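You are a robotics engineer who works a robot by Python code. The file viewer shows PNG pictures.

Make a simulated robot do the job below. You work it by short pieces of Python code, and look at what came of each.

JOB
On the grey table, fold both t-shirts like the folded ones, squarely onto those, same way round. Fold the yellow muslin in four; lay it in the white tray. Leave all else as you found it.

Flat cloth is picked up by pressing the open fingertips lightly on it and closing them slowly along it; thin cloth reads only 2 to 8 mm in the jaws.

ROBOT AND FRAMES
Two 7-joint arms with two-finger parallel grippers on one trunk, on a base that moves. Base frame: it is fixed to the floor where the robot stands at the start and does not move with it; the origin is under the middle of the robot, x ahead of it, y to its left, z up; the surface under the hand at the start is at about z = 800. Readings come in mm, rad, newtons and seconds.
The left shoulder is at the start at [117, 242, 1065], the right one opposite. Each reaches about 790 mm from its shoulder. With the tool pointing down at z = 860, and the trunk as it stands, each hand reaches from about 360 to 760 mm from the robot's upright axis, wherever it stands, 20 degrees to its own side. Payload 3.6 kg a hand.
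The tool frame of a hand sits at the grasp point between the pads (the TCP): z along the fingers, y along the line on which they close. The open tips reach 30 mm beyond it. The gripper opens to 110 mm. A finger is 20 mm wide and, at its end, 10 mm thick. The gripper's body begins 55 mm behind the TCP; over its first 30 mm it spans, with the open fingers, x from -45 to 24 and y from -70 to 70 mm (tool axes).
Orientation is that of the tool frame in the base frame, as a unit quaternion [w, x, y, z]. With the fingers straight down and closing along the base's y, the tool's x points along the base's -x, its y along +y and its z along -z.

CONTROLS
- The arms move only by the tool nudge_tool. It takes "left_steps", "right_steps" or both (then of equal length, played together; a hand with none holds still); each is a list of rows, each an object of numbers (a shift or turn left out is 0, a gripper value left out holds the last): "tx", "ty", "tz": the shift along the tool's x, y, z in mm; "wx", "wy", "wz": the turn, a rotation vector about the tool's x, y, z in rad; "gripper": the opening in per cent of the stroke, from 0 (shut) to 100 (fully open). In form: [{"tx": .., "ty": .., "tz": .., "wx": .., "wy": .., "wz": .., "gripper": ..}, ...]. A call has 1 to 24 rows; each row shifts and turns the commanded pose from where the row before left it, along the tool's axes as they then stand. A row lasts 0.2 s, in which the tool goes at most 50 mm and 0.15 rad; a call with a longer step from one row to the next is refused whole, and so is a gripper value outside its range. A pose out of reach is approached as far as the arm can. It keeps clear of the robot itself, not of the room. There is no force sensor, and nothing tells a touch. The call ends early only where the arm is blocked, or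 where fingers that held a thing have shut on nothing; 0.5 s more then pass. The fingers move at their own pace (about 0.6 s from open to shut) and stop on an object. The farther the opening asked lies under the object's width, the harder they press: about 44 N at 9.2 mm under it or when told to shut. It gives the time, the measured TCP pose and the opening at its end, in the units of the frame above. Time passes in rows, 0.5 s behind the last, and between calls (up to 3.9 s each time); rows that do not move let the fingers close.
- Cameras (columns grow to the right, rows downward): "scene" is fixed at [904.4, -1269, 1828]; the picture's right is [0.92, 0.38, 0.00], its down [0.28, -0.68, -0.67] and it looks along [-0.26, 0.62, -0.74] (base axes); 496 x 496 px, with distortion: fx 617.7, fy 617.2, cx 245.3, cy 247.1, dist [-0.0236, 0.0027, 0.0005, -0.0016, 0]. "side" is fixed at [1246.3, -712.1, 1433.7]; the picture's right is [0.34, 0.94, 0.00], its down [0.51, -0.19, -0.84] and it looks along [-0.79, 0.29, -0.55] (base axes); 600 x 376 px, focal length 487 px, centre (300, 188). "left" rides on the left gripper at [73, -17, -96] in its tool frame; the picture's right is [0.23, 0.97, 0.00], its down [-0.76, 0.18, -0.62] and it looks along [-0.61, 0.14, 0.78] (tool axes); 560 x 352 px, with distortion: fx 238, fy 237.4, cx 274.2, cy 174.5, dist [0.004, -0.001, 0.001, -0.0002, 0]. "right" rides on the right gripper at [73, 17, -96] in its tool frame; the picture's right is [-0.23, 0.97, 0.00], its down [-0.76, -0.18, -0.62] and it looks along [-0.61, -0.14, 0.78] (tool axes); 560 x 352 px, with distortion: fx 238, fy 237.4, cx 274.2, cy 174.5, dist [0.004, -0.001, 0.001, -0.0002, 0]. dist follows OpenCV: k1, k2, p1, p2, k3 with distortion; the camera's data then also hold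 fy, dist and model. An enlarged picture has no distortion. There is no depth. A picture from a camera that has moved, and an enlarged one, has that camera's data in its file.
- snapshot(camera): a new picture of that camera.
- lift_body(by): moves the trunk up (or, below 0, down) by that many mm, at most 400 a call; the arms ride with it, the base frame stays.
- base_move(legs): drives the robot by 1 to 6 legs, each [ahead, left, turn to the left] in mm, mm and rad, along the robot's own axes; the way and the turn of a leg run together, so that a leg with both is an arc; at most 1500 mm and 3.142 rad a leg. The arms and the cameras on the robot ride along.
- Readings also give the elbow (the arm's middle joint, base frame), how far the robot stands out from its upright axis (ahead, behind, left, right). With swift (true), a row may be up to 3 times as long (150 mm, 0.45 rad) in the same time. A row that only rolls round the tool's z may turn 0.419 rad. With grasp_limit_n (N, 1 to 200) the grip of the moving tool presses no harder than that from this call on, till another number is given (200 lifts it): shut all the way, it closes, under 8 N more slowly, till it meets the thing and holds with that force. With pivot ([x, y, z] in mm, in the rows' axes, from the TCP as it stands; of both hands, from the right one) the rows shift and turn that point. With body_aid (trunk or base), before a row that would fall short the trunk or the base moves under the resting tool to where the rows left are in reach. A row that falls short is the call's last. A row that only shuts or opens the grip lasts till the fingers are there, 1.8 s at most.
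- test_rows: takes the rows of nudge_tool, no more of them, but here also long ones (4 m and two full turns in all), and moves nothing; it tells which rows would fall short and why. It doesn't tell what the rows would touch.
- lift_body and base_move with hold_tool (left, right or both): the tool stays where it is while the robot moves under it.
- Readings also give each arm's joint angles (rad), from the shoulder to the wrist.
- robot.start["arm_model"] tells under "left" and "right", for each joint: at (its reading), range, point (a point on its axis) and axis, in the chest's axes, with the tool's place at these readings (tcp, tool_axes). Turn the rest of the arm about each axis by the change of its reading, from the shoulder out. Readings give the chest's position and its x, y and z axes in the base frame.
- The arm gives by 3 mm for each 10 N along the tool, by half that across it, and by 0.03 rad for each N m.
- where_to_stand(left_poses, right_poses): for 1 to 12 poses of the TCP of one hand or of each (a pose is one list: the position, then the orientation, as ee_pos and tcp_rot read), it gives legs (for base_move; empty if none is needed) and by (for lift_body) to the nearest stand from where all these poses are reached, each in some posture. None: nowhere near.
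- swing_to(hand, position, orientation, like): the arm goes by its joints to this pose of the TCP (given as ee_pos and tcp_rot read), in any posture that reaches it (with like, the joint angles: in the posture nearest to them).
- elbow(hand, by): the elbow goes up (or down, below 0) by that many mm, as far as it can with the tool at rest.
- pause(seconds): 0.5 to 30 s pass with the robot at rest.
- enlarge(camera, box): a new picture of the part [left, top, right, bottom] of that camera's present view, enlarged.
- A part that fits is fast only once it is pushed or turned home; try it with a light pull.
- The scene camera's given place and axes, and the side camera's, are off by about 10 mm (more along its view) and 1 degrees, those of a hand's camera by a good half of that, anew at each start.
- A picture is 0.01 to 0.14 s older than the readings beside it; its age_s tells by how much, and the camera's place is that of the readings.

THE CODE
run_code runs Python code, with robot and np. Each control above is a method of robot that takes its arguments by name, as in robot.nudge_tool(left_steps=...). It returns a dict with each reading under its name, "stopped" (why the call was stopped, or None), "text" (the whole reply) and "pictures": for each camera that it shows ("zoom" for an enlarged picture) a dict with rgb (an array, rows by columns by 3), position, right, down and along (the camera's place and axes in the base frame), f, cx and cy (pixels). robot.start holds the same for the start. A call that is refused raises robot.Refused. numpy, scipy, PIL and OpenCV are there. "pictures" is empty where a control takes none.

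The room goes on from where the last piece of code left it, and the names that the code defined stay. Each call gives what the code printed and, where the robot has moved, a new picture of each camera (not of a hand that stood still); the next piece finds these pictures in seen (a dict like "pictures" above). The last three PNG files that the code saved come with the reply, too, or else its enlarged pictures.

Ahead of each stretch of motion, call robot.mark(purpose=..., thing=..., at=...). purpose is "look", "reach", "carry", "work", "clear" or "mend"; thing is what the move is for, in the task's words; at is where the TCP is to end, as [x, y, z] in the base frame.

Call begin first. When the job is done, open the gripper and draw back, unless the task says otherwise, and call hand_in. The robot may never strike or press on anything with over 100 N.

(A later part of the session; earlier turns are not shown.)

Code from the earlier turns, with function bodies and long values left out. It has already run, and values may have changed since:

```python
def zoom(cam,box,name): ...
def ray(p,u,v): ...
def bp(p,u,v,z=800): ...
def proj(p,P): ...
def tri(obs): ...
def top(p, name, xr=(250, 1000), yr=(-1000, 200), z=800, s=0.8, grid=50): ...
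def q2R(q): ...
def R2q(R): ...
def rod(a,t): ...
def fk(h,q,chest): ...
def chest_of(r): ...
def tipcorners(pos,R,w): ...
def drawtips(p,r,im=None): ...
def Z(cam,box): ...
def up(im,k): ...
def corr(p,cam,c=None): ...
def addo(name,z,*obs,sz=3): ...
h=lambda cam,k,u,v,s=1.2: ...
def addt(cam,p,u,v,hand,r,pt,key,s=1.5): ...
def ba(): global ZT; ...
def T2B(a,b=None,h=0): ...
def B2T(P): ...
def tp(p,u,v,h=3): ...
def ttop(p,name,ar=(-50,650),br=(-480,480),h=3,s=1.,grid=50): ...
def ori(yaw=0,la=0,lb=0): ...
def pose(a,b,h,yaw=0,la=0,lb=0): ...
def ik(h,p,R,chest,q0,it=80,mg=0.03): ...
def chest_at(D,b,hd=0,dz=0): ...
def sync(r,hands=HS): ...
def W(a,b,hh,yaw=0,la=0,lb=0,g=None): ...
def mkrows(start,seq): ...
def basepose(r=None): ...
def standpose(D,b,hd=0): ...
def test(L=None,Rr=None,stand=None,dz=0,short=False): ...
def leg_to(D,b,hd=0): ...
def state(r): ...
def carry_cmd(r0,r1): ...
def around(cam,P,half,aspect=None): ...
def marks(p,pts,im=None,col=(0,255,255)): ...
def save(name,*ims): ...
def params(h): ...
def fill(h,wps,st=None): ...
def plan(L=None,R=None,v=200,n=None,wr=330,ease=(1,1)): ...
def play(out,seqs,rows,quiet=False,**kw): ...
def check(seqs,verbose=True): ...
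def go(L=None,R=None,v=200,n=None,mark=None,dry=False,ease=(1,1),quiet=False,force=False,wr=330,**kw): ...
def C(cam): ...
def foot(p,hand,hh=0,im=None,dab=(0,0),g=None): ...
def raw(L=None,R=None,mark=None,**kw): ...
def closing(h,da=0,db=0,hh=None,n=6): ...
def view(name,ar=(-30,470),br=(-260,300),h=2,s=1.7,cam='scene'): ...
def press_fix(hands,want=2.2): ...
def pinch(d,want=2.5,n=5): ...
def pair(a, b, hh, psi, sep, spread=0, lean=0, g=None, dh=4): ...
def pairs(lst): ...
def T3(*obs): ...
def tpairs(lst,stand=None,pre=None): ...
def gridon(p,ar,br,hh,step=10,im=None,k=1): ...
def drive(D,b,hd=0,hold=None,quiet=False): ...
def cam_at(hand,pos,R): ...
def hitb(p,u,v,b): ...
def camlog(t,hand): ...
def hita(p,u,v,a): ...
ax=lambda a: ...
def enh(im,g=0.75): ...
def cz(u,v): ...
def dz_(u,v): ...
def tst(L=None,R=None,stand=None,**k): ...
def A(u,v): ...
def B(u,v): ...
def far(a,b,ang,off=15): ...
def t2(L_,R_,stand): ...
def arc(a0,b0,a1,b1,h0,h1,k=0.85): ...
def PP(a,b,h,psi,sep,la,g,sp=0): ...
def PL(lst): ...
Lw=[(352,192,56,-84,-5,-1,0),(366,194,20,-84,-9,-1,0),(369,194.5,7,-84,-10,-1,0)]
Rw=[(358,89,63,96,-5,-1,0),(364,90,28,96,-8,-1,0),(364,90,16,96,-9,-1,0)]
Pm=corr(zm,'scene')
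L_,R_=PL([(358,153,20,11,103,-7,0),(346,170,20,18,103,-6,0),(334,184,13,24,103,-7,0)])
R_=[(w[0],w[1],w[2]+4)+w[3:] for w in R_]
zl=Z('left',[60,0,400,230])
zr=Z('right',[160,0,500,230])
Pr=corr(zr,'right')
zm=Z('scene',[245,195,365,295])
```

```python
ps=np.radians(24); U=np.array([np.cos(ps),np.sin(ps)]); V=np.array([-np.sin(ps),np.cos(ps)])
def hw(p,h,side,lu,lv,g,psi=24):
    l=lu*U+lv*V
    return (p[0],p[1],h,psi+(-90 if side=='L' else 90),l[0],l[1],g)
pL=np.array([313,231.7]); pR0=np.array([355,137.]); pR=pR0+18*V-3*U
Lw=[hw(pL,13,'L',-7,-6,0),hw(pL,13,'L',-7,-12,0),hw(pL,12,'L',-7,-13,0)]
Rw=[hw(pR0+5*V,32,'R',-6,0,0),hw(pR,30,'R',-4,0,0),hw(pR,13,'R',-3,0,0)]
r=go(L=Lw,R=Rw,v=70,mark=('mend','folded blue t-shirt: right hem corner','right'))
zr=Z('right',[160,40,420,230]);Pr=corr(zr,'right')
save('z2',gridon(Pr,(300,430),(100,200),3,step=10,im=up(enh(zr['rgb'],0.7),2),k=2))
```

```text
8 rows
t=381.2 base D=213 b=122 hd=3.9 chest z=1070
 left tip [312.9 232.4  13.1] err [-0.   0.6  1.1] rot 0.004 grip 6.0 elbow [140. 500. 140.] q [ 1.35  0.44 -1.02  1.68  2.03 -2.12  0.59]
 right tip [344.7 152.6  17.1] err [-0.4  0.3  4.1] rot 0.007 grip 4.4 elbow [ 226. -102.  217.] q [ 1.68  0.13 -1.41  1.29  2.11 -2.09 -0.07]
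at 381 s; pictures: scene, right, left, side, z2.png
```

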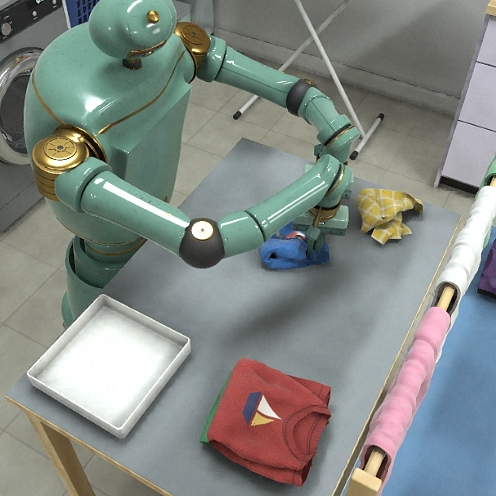

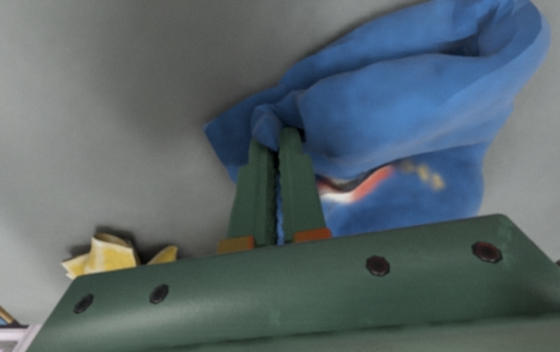

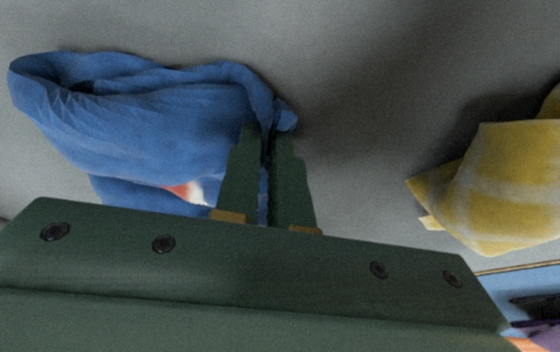

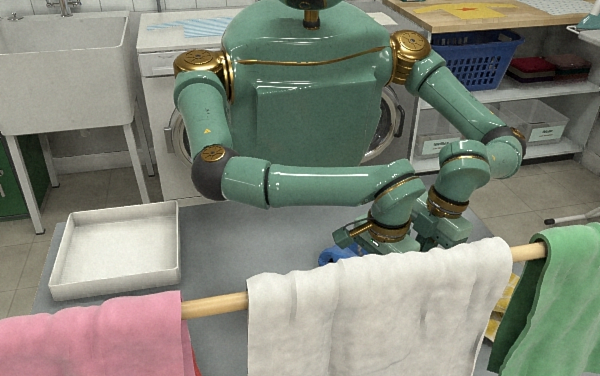

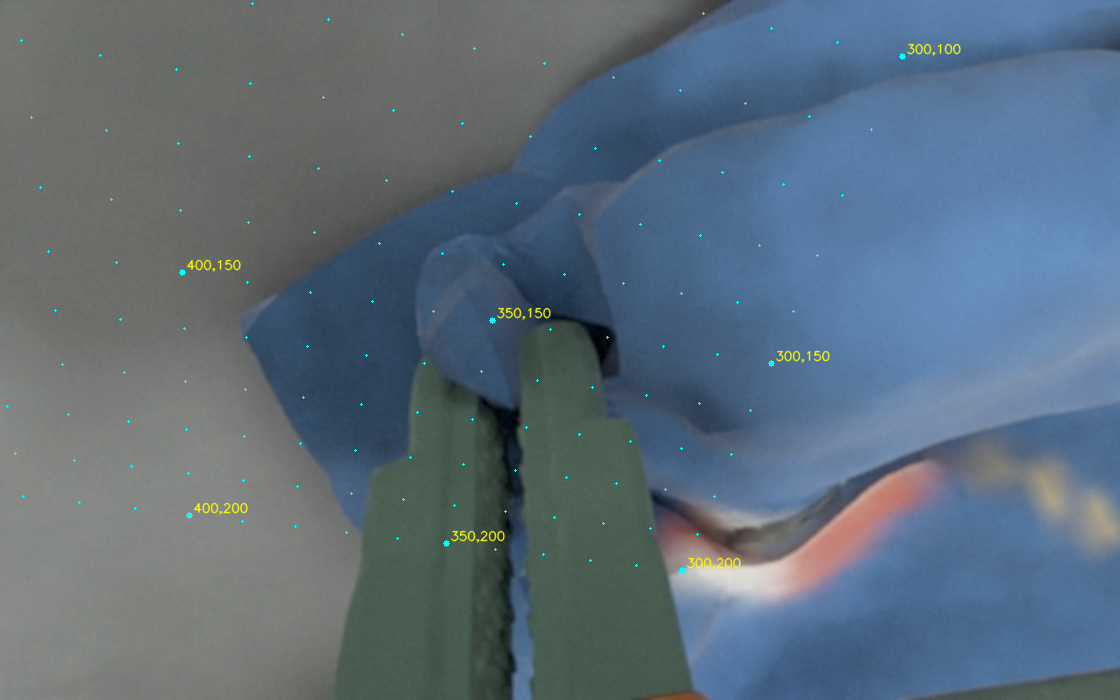

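```python
pL2=pL+14*V
ff_=(0.2,0.4,0.6,0.8,1,1)
Rw=[];Lw=[]
for f in ff_:
    o=4.4+(56-4.4)*f; thd=3+8*f
    Rw.append(hw(pR+(o-4.4)/2*U,17-o/2*np.sin(np.radians(thd))-3.2,'R',-thd,0,o))
    Lw.append(hw(pL+14*f*V,12+8*f,'L',-7,-13+7*f,0))
r=raw(L=Lw,R=Rw,mark=('mend','folded blue t-shirt: right hem corner','right'))
zr=Z('right',[160,40,420,230]);Pr=corr(zr,'right')
zm=Z('scene',[265,205,355,285])
save('z2',gridon(Pr,(300,430),(100,200),3,step=10,im=up(enh(zr['rgb'],0.7),1.8),k=1.8),up(enh(zm['rgb'],0.7),1.6))
```

```text
6 rows
t=383.5 base D=213 b=122 hd=3.9 chest z=1071
 left tip [307.6 245.3  19.6] err [ 0.2  0.8 -0.4] rot 0.002 grip 6.0 elbow [150. 498. 164.] q [ 1.45  0.44 -1.12  1.65  2.14 -2.21  0.67]
 right tip [366.2 162.5  12.2] err [-2.2 -0.2  3.7] rot 0.002 grip 54.4 elbow [218. -40. 225.] q [ 1.7  -0.07 -1.4   0.85  2.23 -2.21 -0.23]
at 384 s; pictures: scene, right, left, side, z2.png
```

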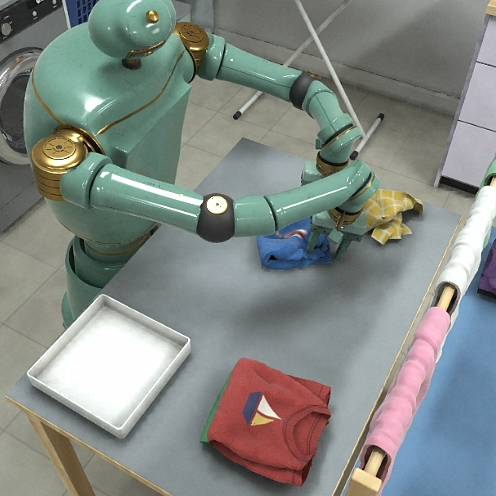

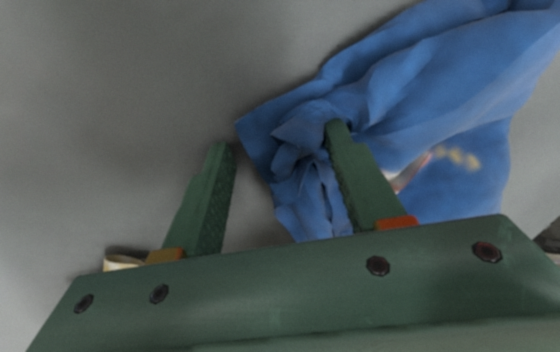

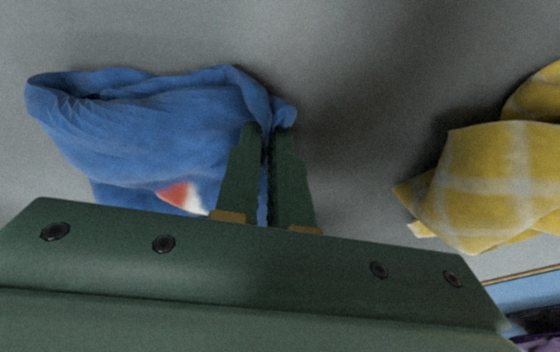

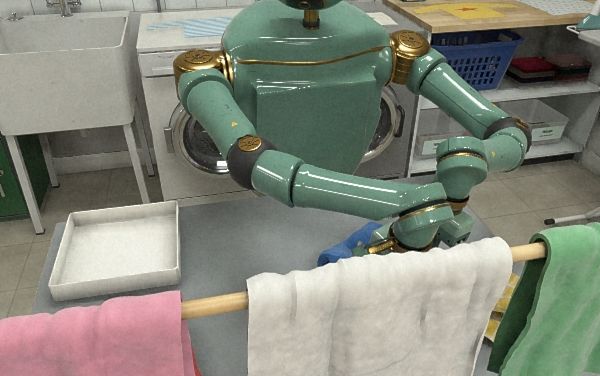

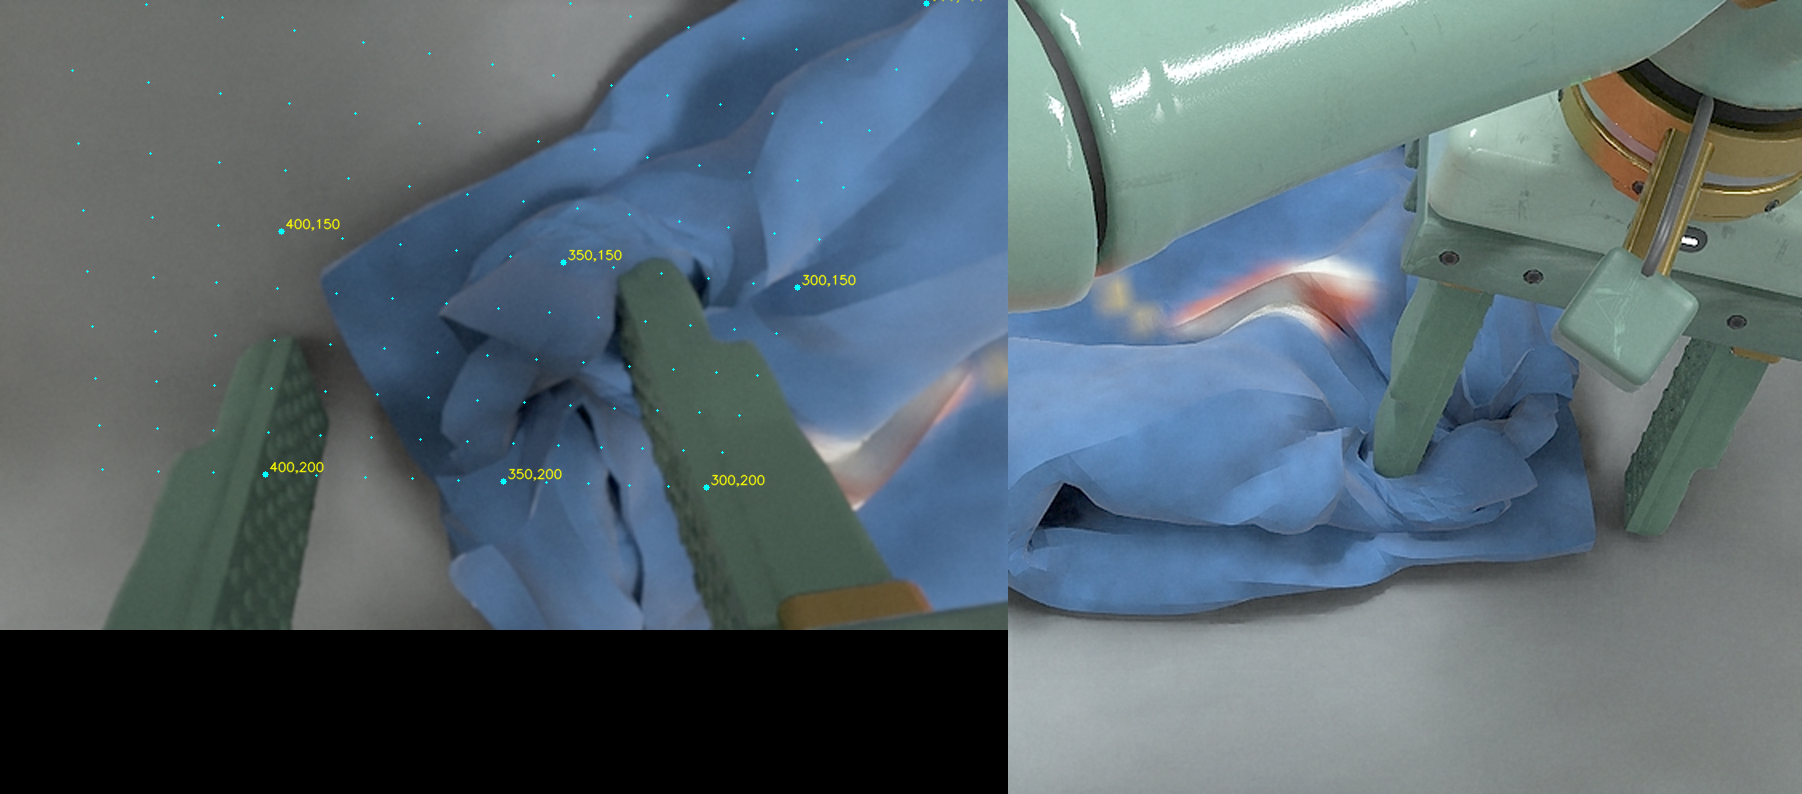

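```python
p_in=pR-2.2*U
Rw=[]
for o,thd in [(48,12),(41,13.5),(34,15.5),(27,18),(20,20),(14,21),(8,21),(0,21),(0,21)]:
    oo=max(o,9)
    Rw.append(hw(p_in+oo/2*U,17-oo/2*np.sin(np.radians(thd))-4,'R',-thd,0,o))
t=tst(None,Rw)
if 'every row' in t['text']:
    r=raw(R=Rw,mark=('mend','folded blue t-shirt: right hem corner','right'))
zr=Z('right',[160,40,420,230]);Pr=corr(zr,'right')
zm=Z('scene',[265,205,355,285])
save('z2',up(enh(zr['rgb'],0.7),1.8),up(enh(zm['rgb'],0.7),1.6))
```

```text
every row is in reach
9 rows
t=385.8 base D=213 b=122 hd=3.9 chest z=1070
 left tip [308.6 245.7  19.1] err [ 1.3  1.3 -0.9] rot 0.003 grip 6.0 elbow [150. 498. 164.] q [ 1.45  0.44 -1.12  1.65  2.14 -2.21  0.67]
 right tip [346.9 154.   12.4] err [-0.2  0.8  1.1] rot 0.005 grip 7.2 elbow [213. -19. 229.] q [ 1.71 -0.14 -1.45  0.68  2.46 -2.4  -0.17]
at 386 s; pictures: scene, right, side, z2.png
```

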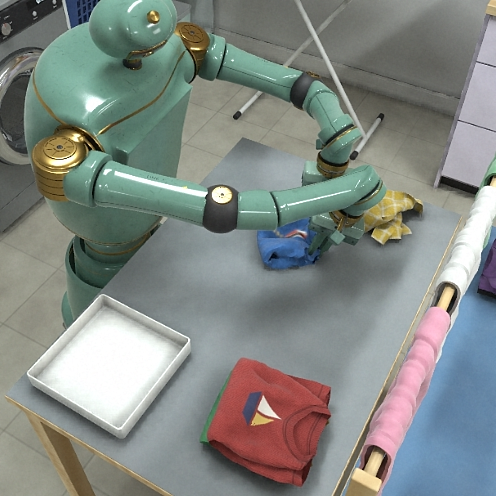

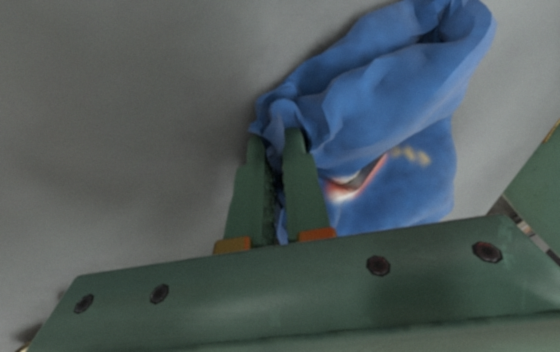

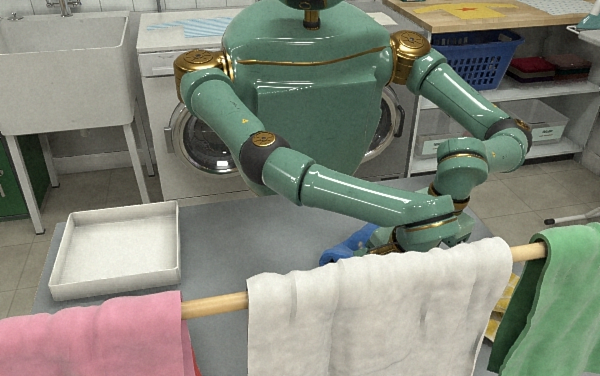

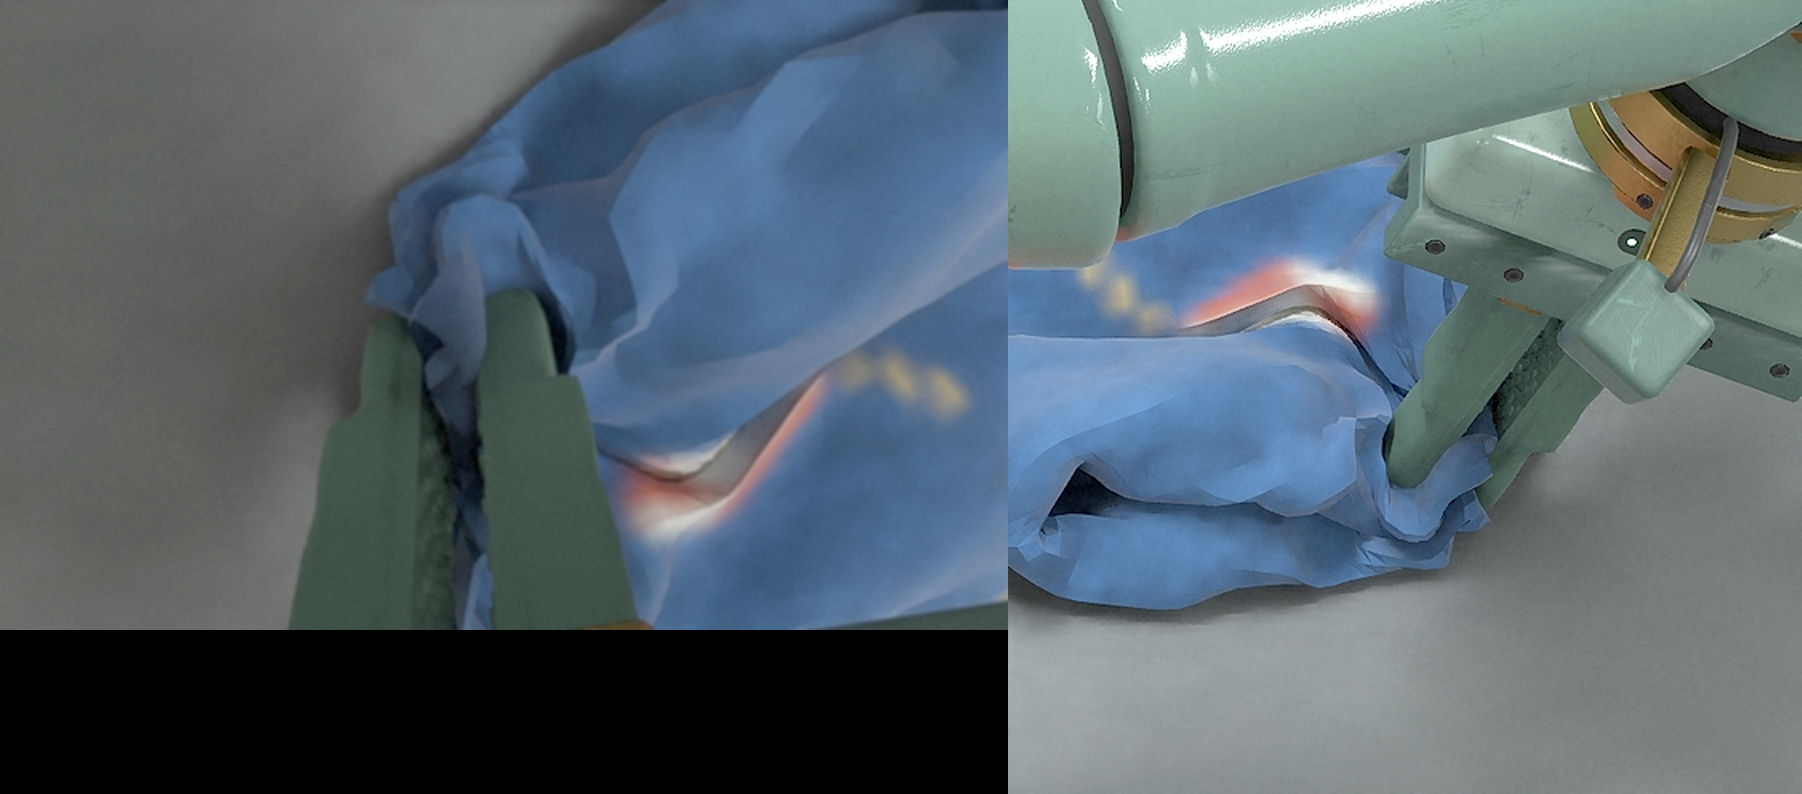

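```python
Lw=[hw((306,245),32,'L',-6,-4,0),hw((303,244),52,'L',-4,-2,0)]
Rw=[hw((346,153),32,'R',-15,0,0),hw((342,151),57,'R',-7,0,0)]
r=go(L=Lw,R=Rw,v=80,mark=('carry','folded blue t-shirt','left'))
zr=Z('right',[160,0,500,230]); zm=Z('scene',[245,185,355,285])
save('z2',up(enh(zr['rgb'],0.7),1.7),up(enh(zm['rgb'],0.7),1.7))
```

```text
7 rows
t=388.3 base D=213 b=122 hd=3.9 chest z=1070
 left tip [302.9 244.5  52.1] err [-0.1  0.6  0.1] rot 0.003 grip 6.0 elbow [163. 496. 202.] q [ 1.59  0.43 -1.21  1.67  2.26 -2.27  0.79]
 right tip [341.1 151.4  57.4] err [-0.7  0.3  0.4] rot 0.007 grip 7.2 elbow [228. -91. 244.] q [ 1.76  0.1  -1.4   1.22  2.32 -2.23 -0.  ]
at 388 s; pictures: scene, right, left, side, z2.png
```

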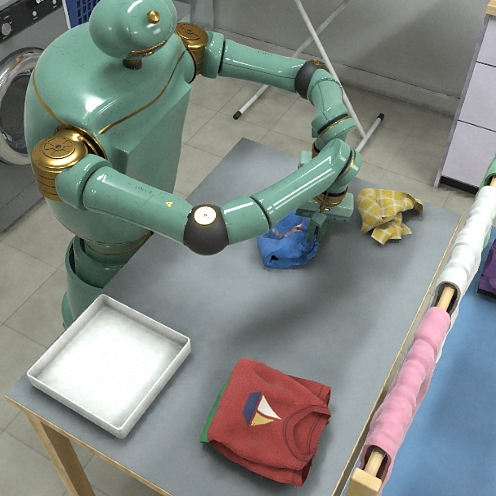

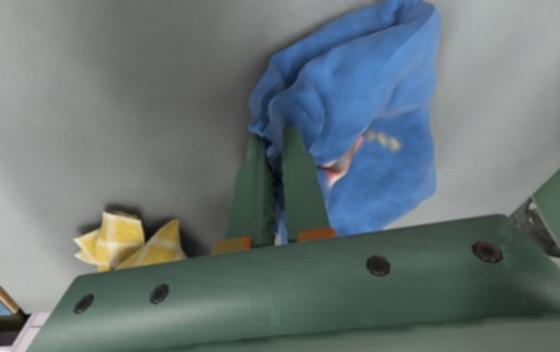

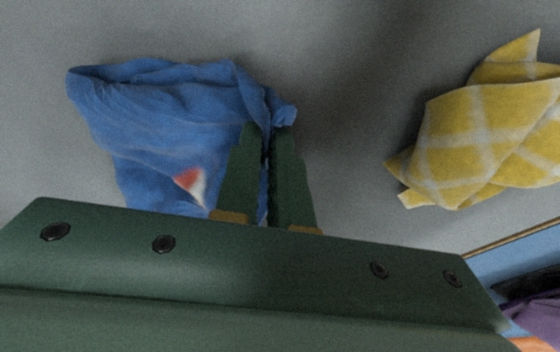

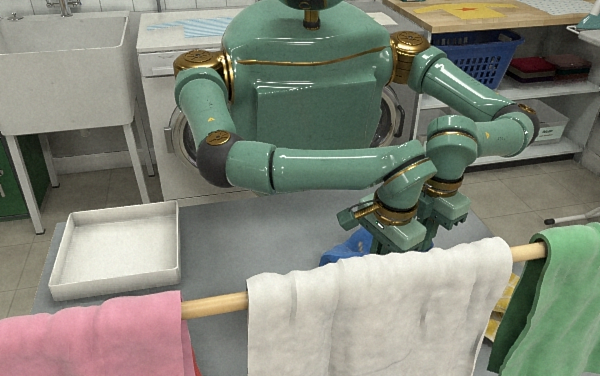

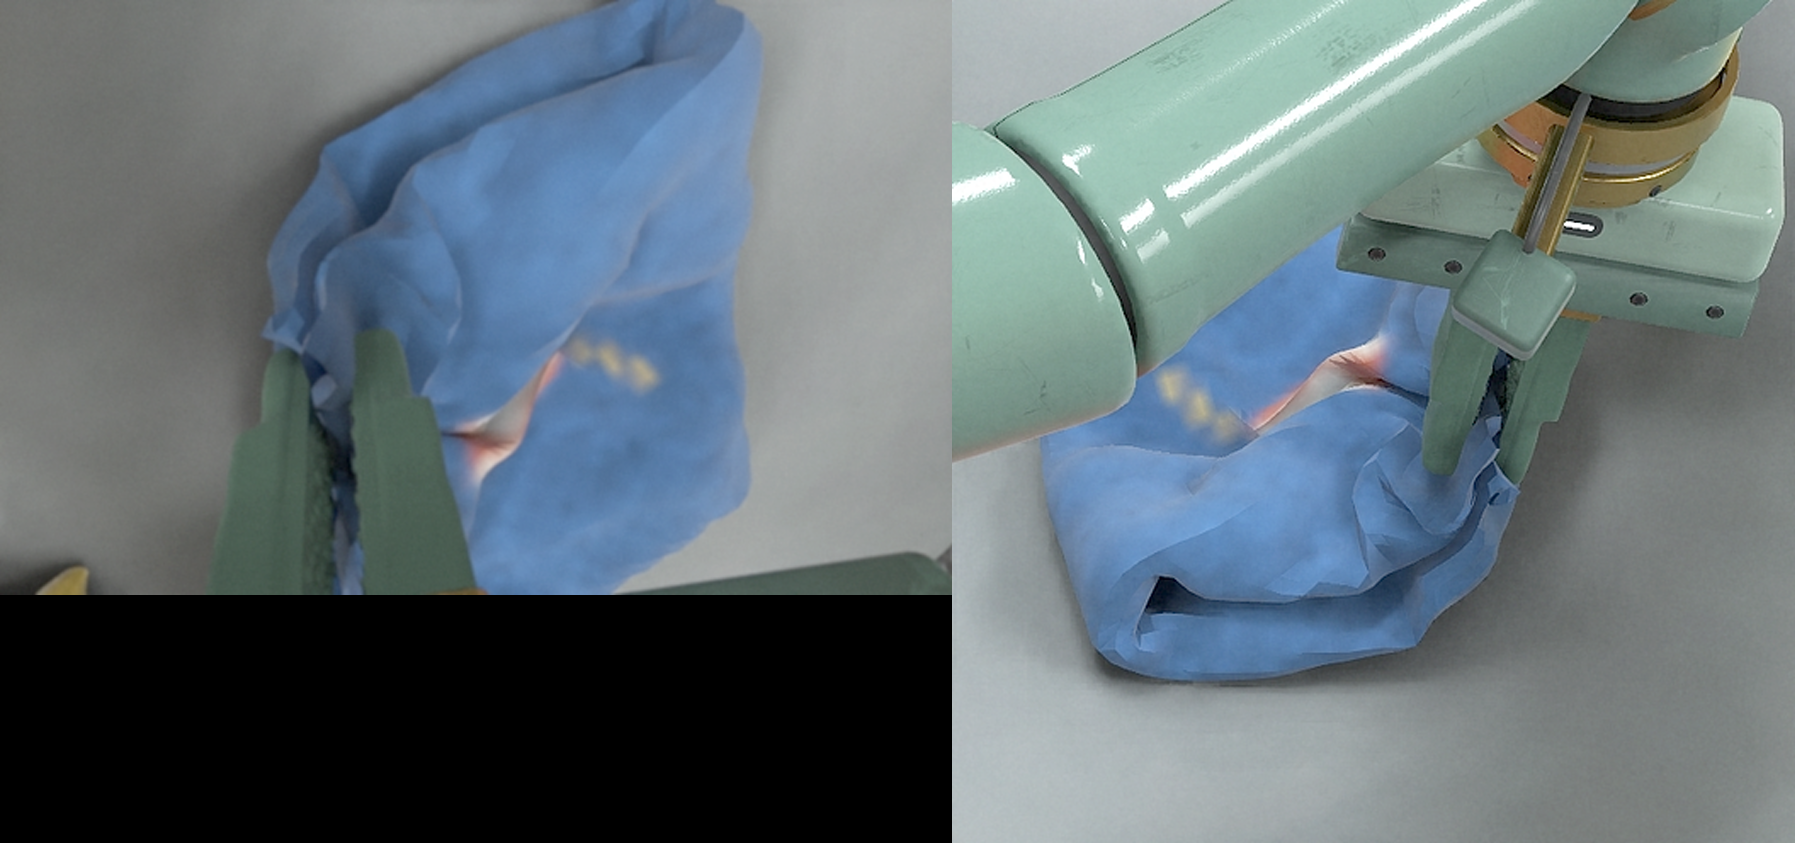

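```python
view('t1',ar=(320,600),br=(-400,-120),s=3,h=40)
L_,R_=PL([(308,183,95,19,101,0,0),(300,150,165,13,102,6,0),(315,118,215,8,103,10,0),(335,103,245,7,103,12,0)])
R_=[(w[0],w[1],w[2]-6*(i+1)/4)+w[3:] for i,w in enumerate(R_)]
r=go(L=L_,R=R_,v=140,mark=('carry','folded blue t-shirt','left'))
zm=Z('scene',[225,110,385,290]); zk=Z('side',[270,60,480,260])
save('z2',up(enh(zm['rgb'],0.7),1.8),up(enh(zk['rgb'],0.6),1.8))
```

```text
10 rows
t=391.0 base D=213 b=122 hd=3.9 chest z=1072
 left tip [328.5 154.4 244.3] err [-0.2  0.2 -0.7] rot 0.003 grip 4.0 elbow [182. 398. 354.] q [ 2.1   0.11 -1.27  1.4   2.48 -2.42  0.7 ]
 right tip [340.2  52.  243.5] err [-1.1  0.1 -0. ] rot 0.004 grip 7.2 elbow [ 197. -209.  364.] q [ 2.16  0.48 -1.38  1.64  2.5  -2.25  0.38]
at 391 s; pictures: scene, right, left, side, t1.png, z2.png
```

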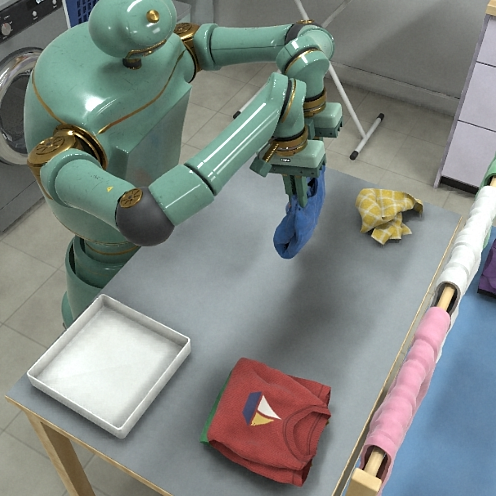

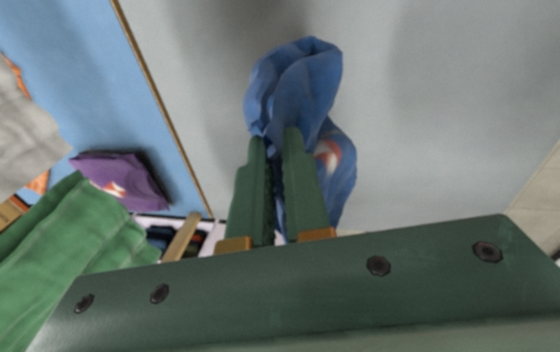

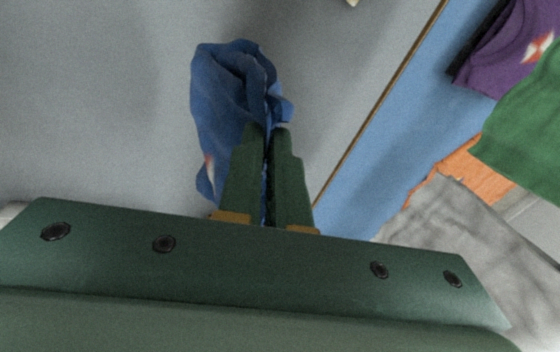

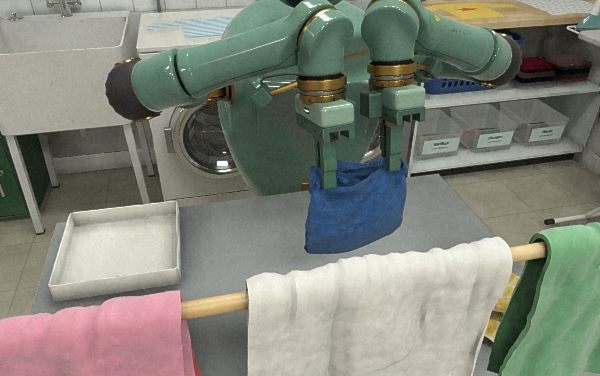

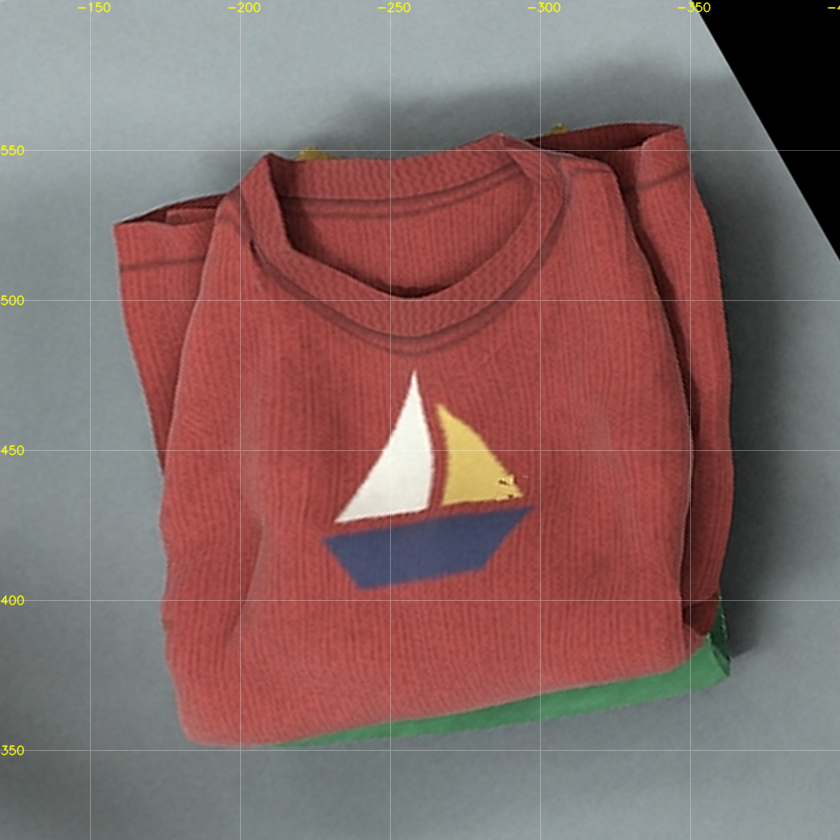

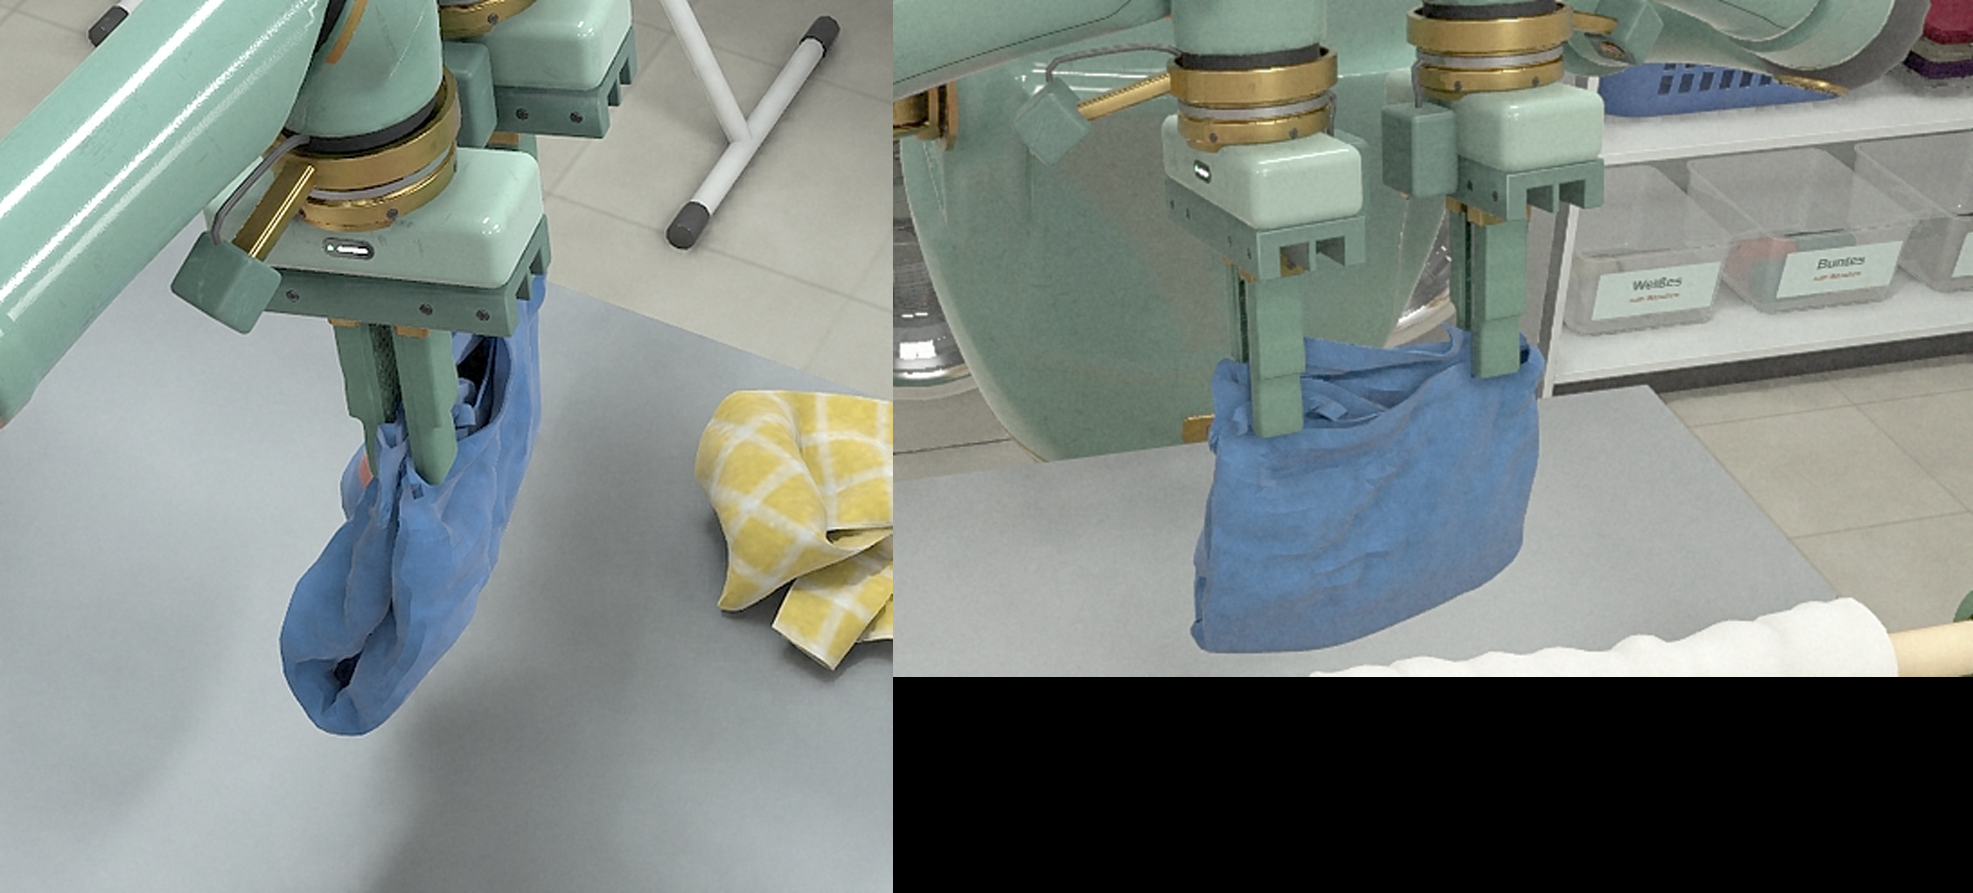

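```python
Pm=corr(zm,'scene'); Pk=corr(zk,'side')
print('BR',T3((Pm,345/1.8,733/1.8),(Pk,(1205-893)/1.8,650/1.8)))
print('bottom edge side cam',[hita(Pk,(u-893)/1.8,v/1.8,a_) for u,v,a_ in [(1210,652,345),(1370,632,338),(1490,585,332),(1522,550,330)]])
print('profile',[hitb(Pm,u/1.8,v/1.8,25) for u,v in [(282,640),(345,735),(395,700),(400,560),(330,560),(400,440)]])
print('hands',[hita(Pk,(u-893)/1.8,v/1.8,a_) for u,v,a_ in [(1278,436,354),(1495,377,340)]])
```

```text
BR (array([335.,  24., 106.]), [[0.0, 0.6], [0.3, -0.5]])
bottom edge side cam [array([345.,  24., 113.]), array([338., 109., 103.]), array([332., 174., 117.]), array([330., 190., 135.])]
profile [array([304.,  25., 145.]), array([335.,  25., 105.]), array([355.,  25., 137.]), array([351.,  25., 214.]), array([323.,  25., 200.]), array([347.,  25., 274.])]
hands [array([354.,  51., 240.]), array([340., 158., 247.])]
at 391 s; pictures: none, as the robot has not moved
```

```python
robot.mark(purpose='carry',thing='folded blue t-shirt',at=[float(x) for x in T2B(np.array([332,-225,274.]))])
r=drive(216,-256,4)
zm=Z('scene',[160,290,370,496]); Pm=corr(zm,'scene')
zk=Z('side',[0,90,260,330]); Pk=corr(zk,'side')
save('z2',up(enh(zm['rgb'],0.7),1.8),up(enh(zk['rgb'],0.6),1.8))
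```

```text
t=394.1 base D=222 b=-254 hd=3.9 chest z=1072
 left tip [ 324.4 -221.4  244.5] err [0. 0. 0.] rot 0.000 grip 4.0 elbow [178.  23. 353.] q [ 2.1   0.11 -1.27  1.4   2.48 -2.42  0.7 ]
 right tip [ 336.1 -324.1  243.1] err [0. 0. 0.] rot 0.000 grip 7.2 elbow [ 192. -584.  364.] q [ 2.16  0.48 -1.38  1.64  2.5  -2.25  0.37]
at 394 s; pictures: scene, right, left, side, z2.png
```

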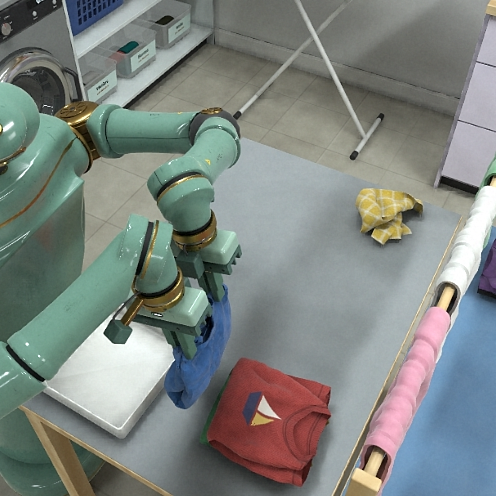

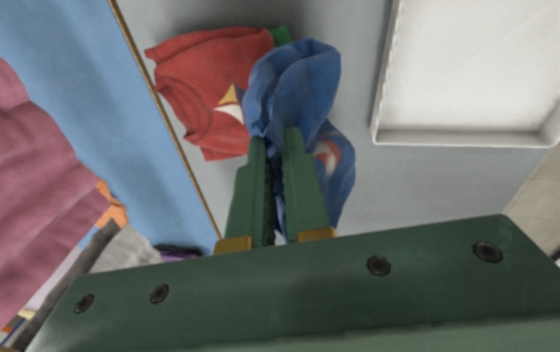

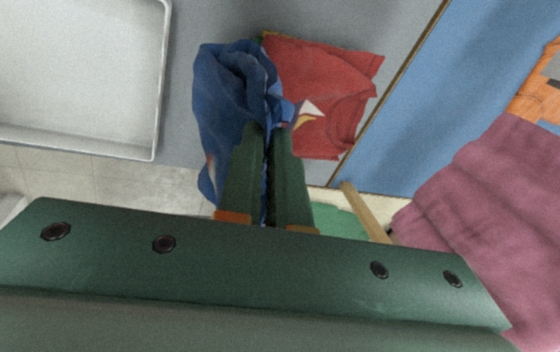

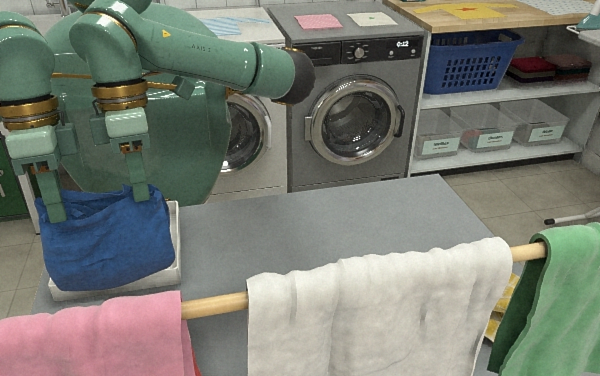

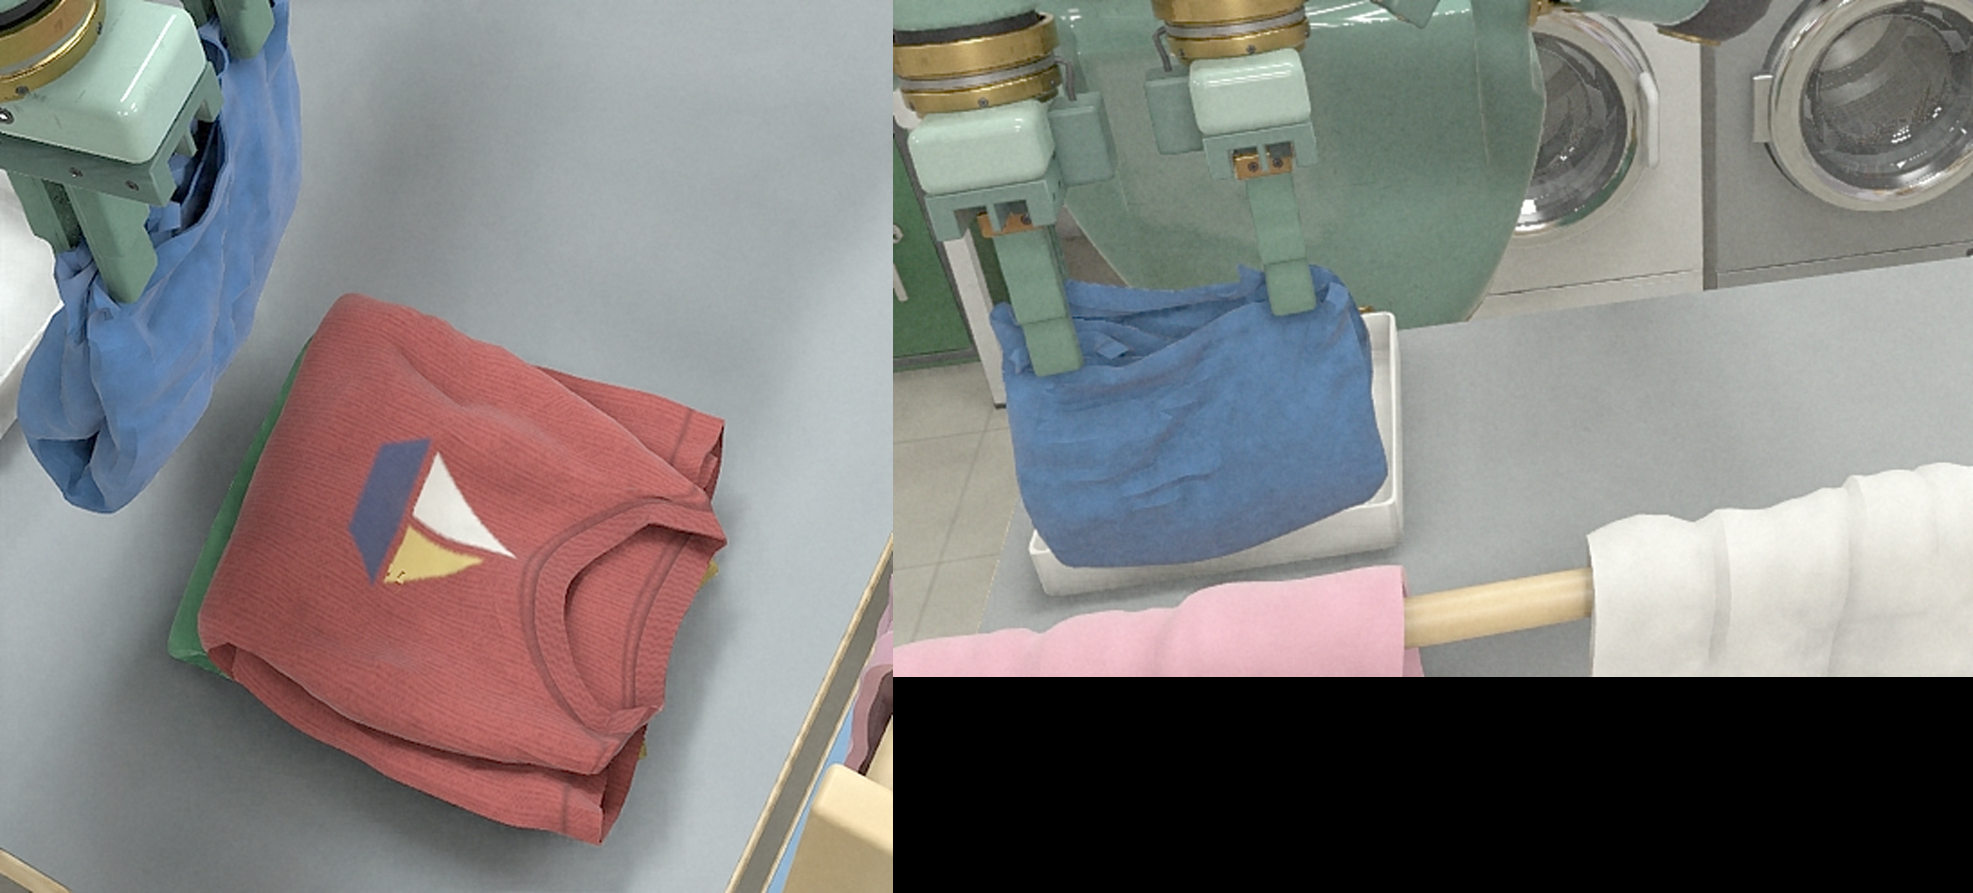

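```python
import inspect
print(params('left'),params('right'))
ps=[robot.snapshot(camera=c)['pictures'][c] for c in ('scene','side','left','right')]
save('z1',up(ps[0]['rgb'],2)); save('z2',up(ps[1]['rgb'],2)); save('z3',ps[2]['rgb'],ps[3]['rgb'])
```

```text
[ 324.35227169 -221.40980047  244.54879893  -82.9739936    11.84210896
    1.50708715    0.        ] [ 336.10863587 -324.05684266  243.14880412   96.7          11.84639621
    1.47339689    0.        ]
at 394 s; pictures: z1.png, z2.png, z3.png
```

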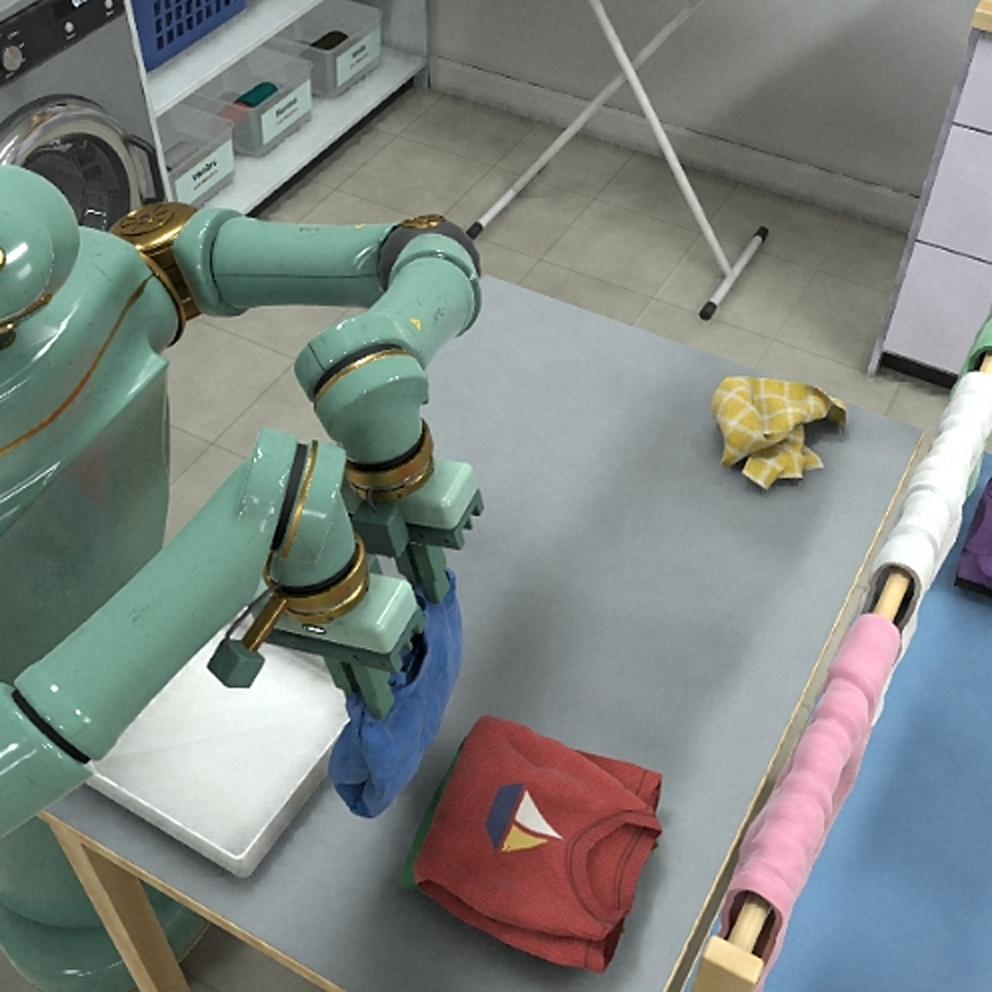

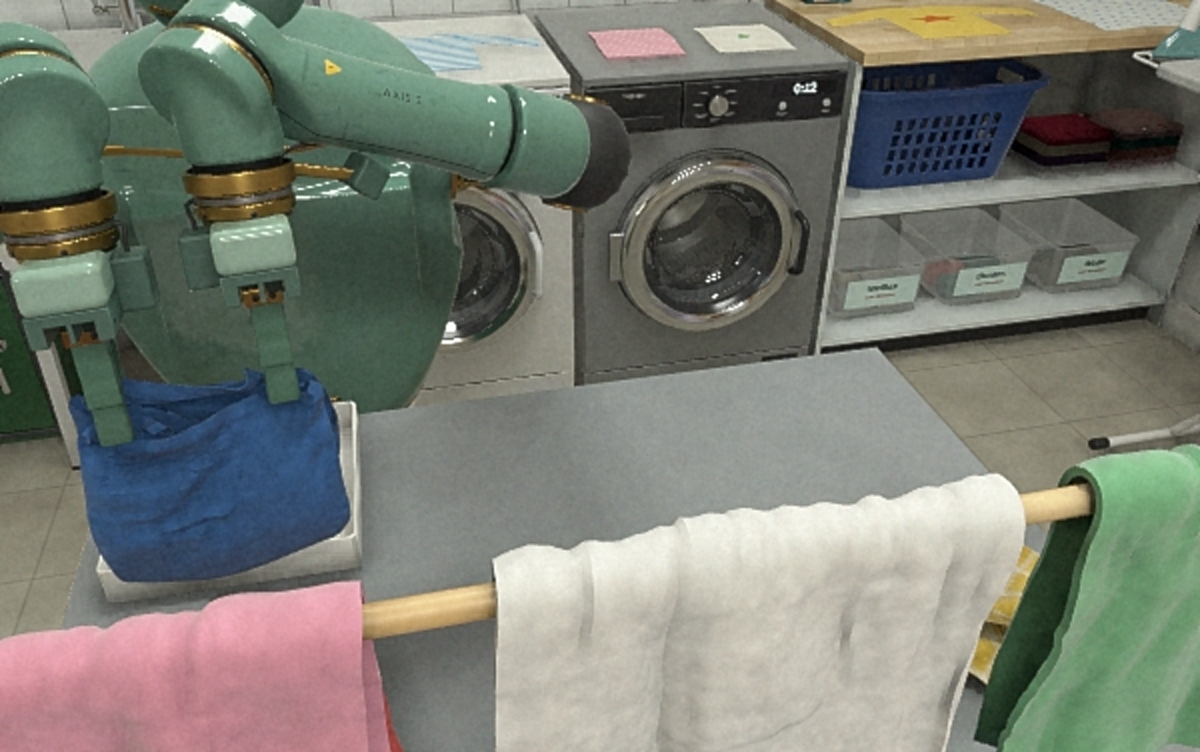

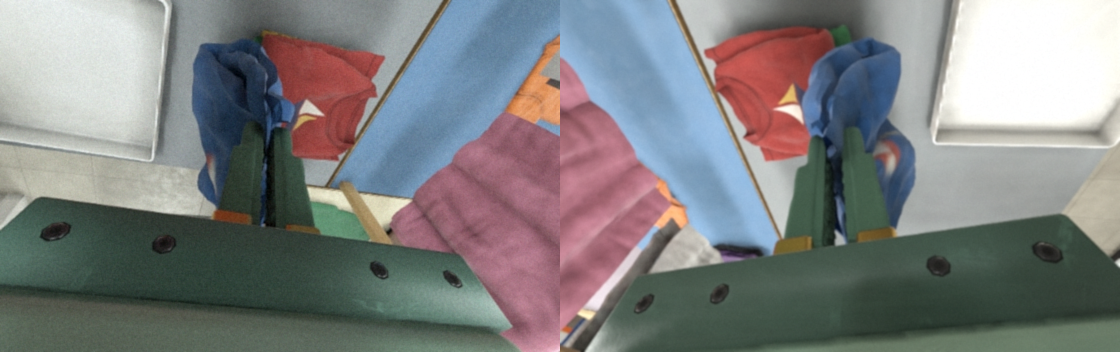

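```python
L_,R_=PL([(350,-279,232,7,103,12,0),(352,-280,192,7,103,12,0),(366,-279,178,7,103,13,0),(402,-275,160,6.5,103,15,0),(446,-269,128,6,103,18,0),(486,-265,88,5,103,21,0),(498,-264,72,5,103,22,0)])
r=go(L=L_,R=R_,v=110,mark=('carry','blue t-shirt'))
ps=[robot.snapshot(camera=c)['pictures'][c] for c in ('left','right')]
z=Z('scene',[170,310,370,496])
save('z1',z['rgb']); save('z2',up(ps[0]['rgb'],1.7),up(ps[1]['rgb'],1.7))
```

```text
14 rows
t=397.4 base D=222 b=-254 hd=3.9 chest z=1072
 left tip [ 493.  -212.    72.5] err [-0.7  0.6  0.5] rot 0.005 grip 4.0 elbow [187. -41. 228.] q [ 1.68 -0.1  -1.12  0.82  1.41 -1.85 -0.16]
 right tip [ 502.4 -314.6   77.4] err [-0.1  0.7  0.9] rot 0.007 grip 7.2 elbow [ 219. -524.  229.] q [ 1.68  0.27 -1.22  1.15  1.6  -1.83 -0.22]
at 397 s; pictures: scene, right, left, side, z1.png, z2.png
```

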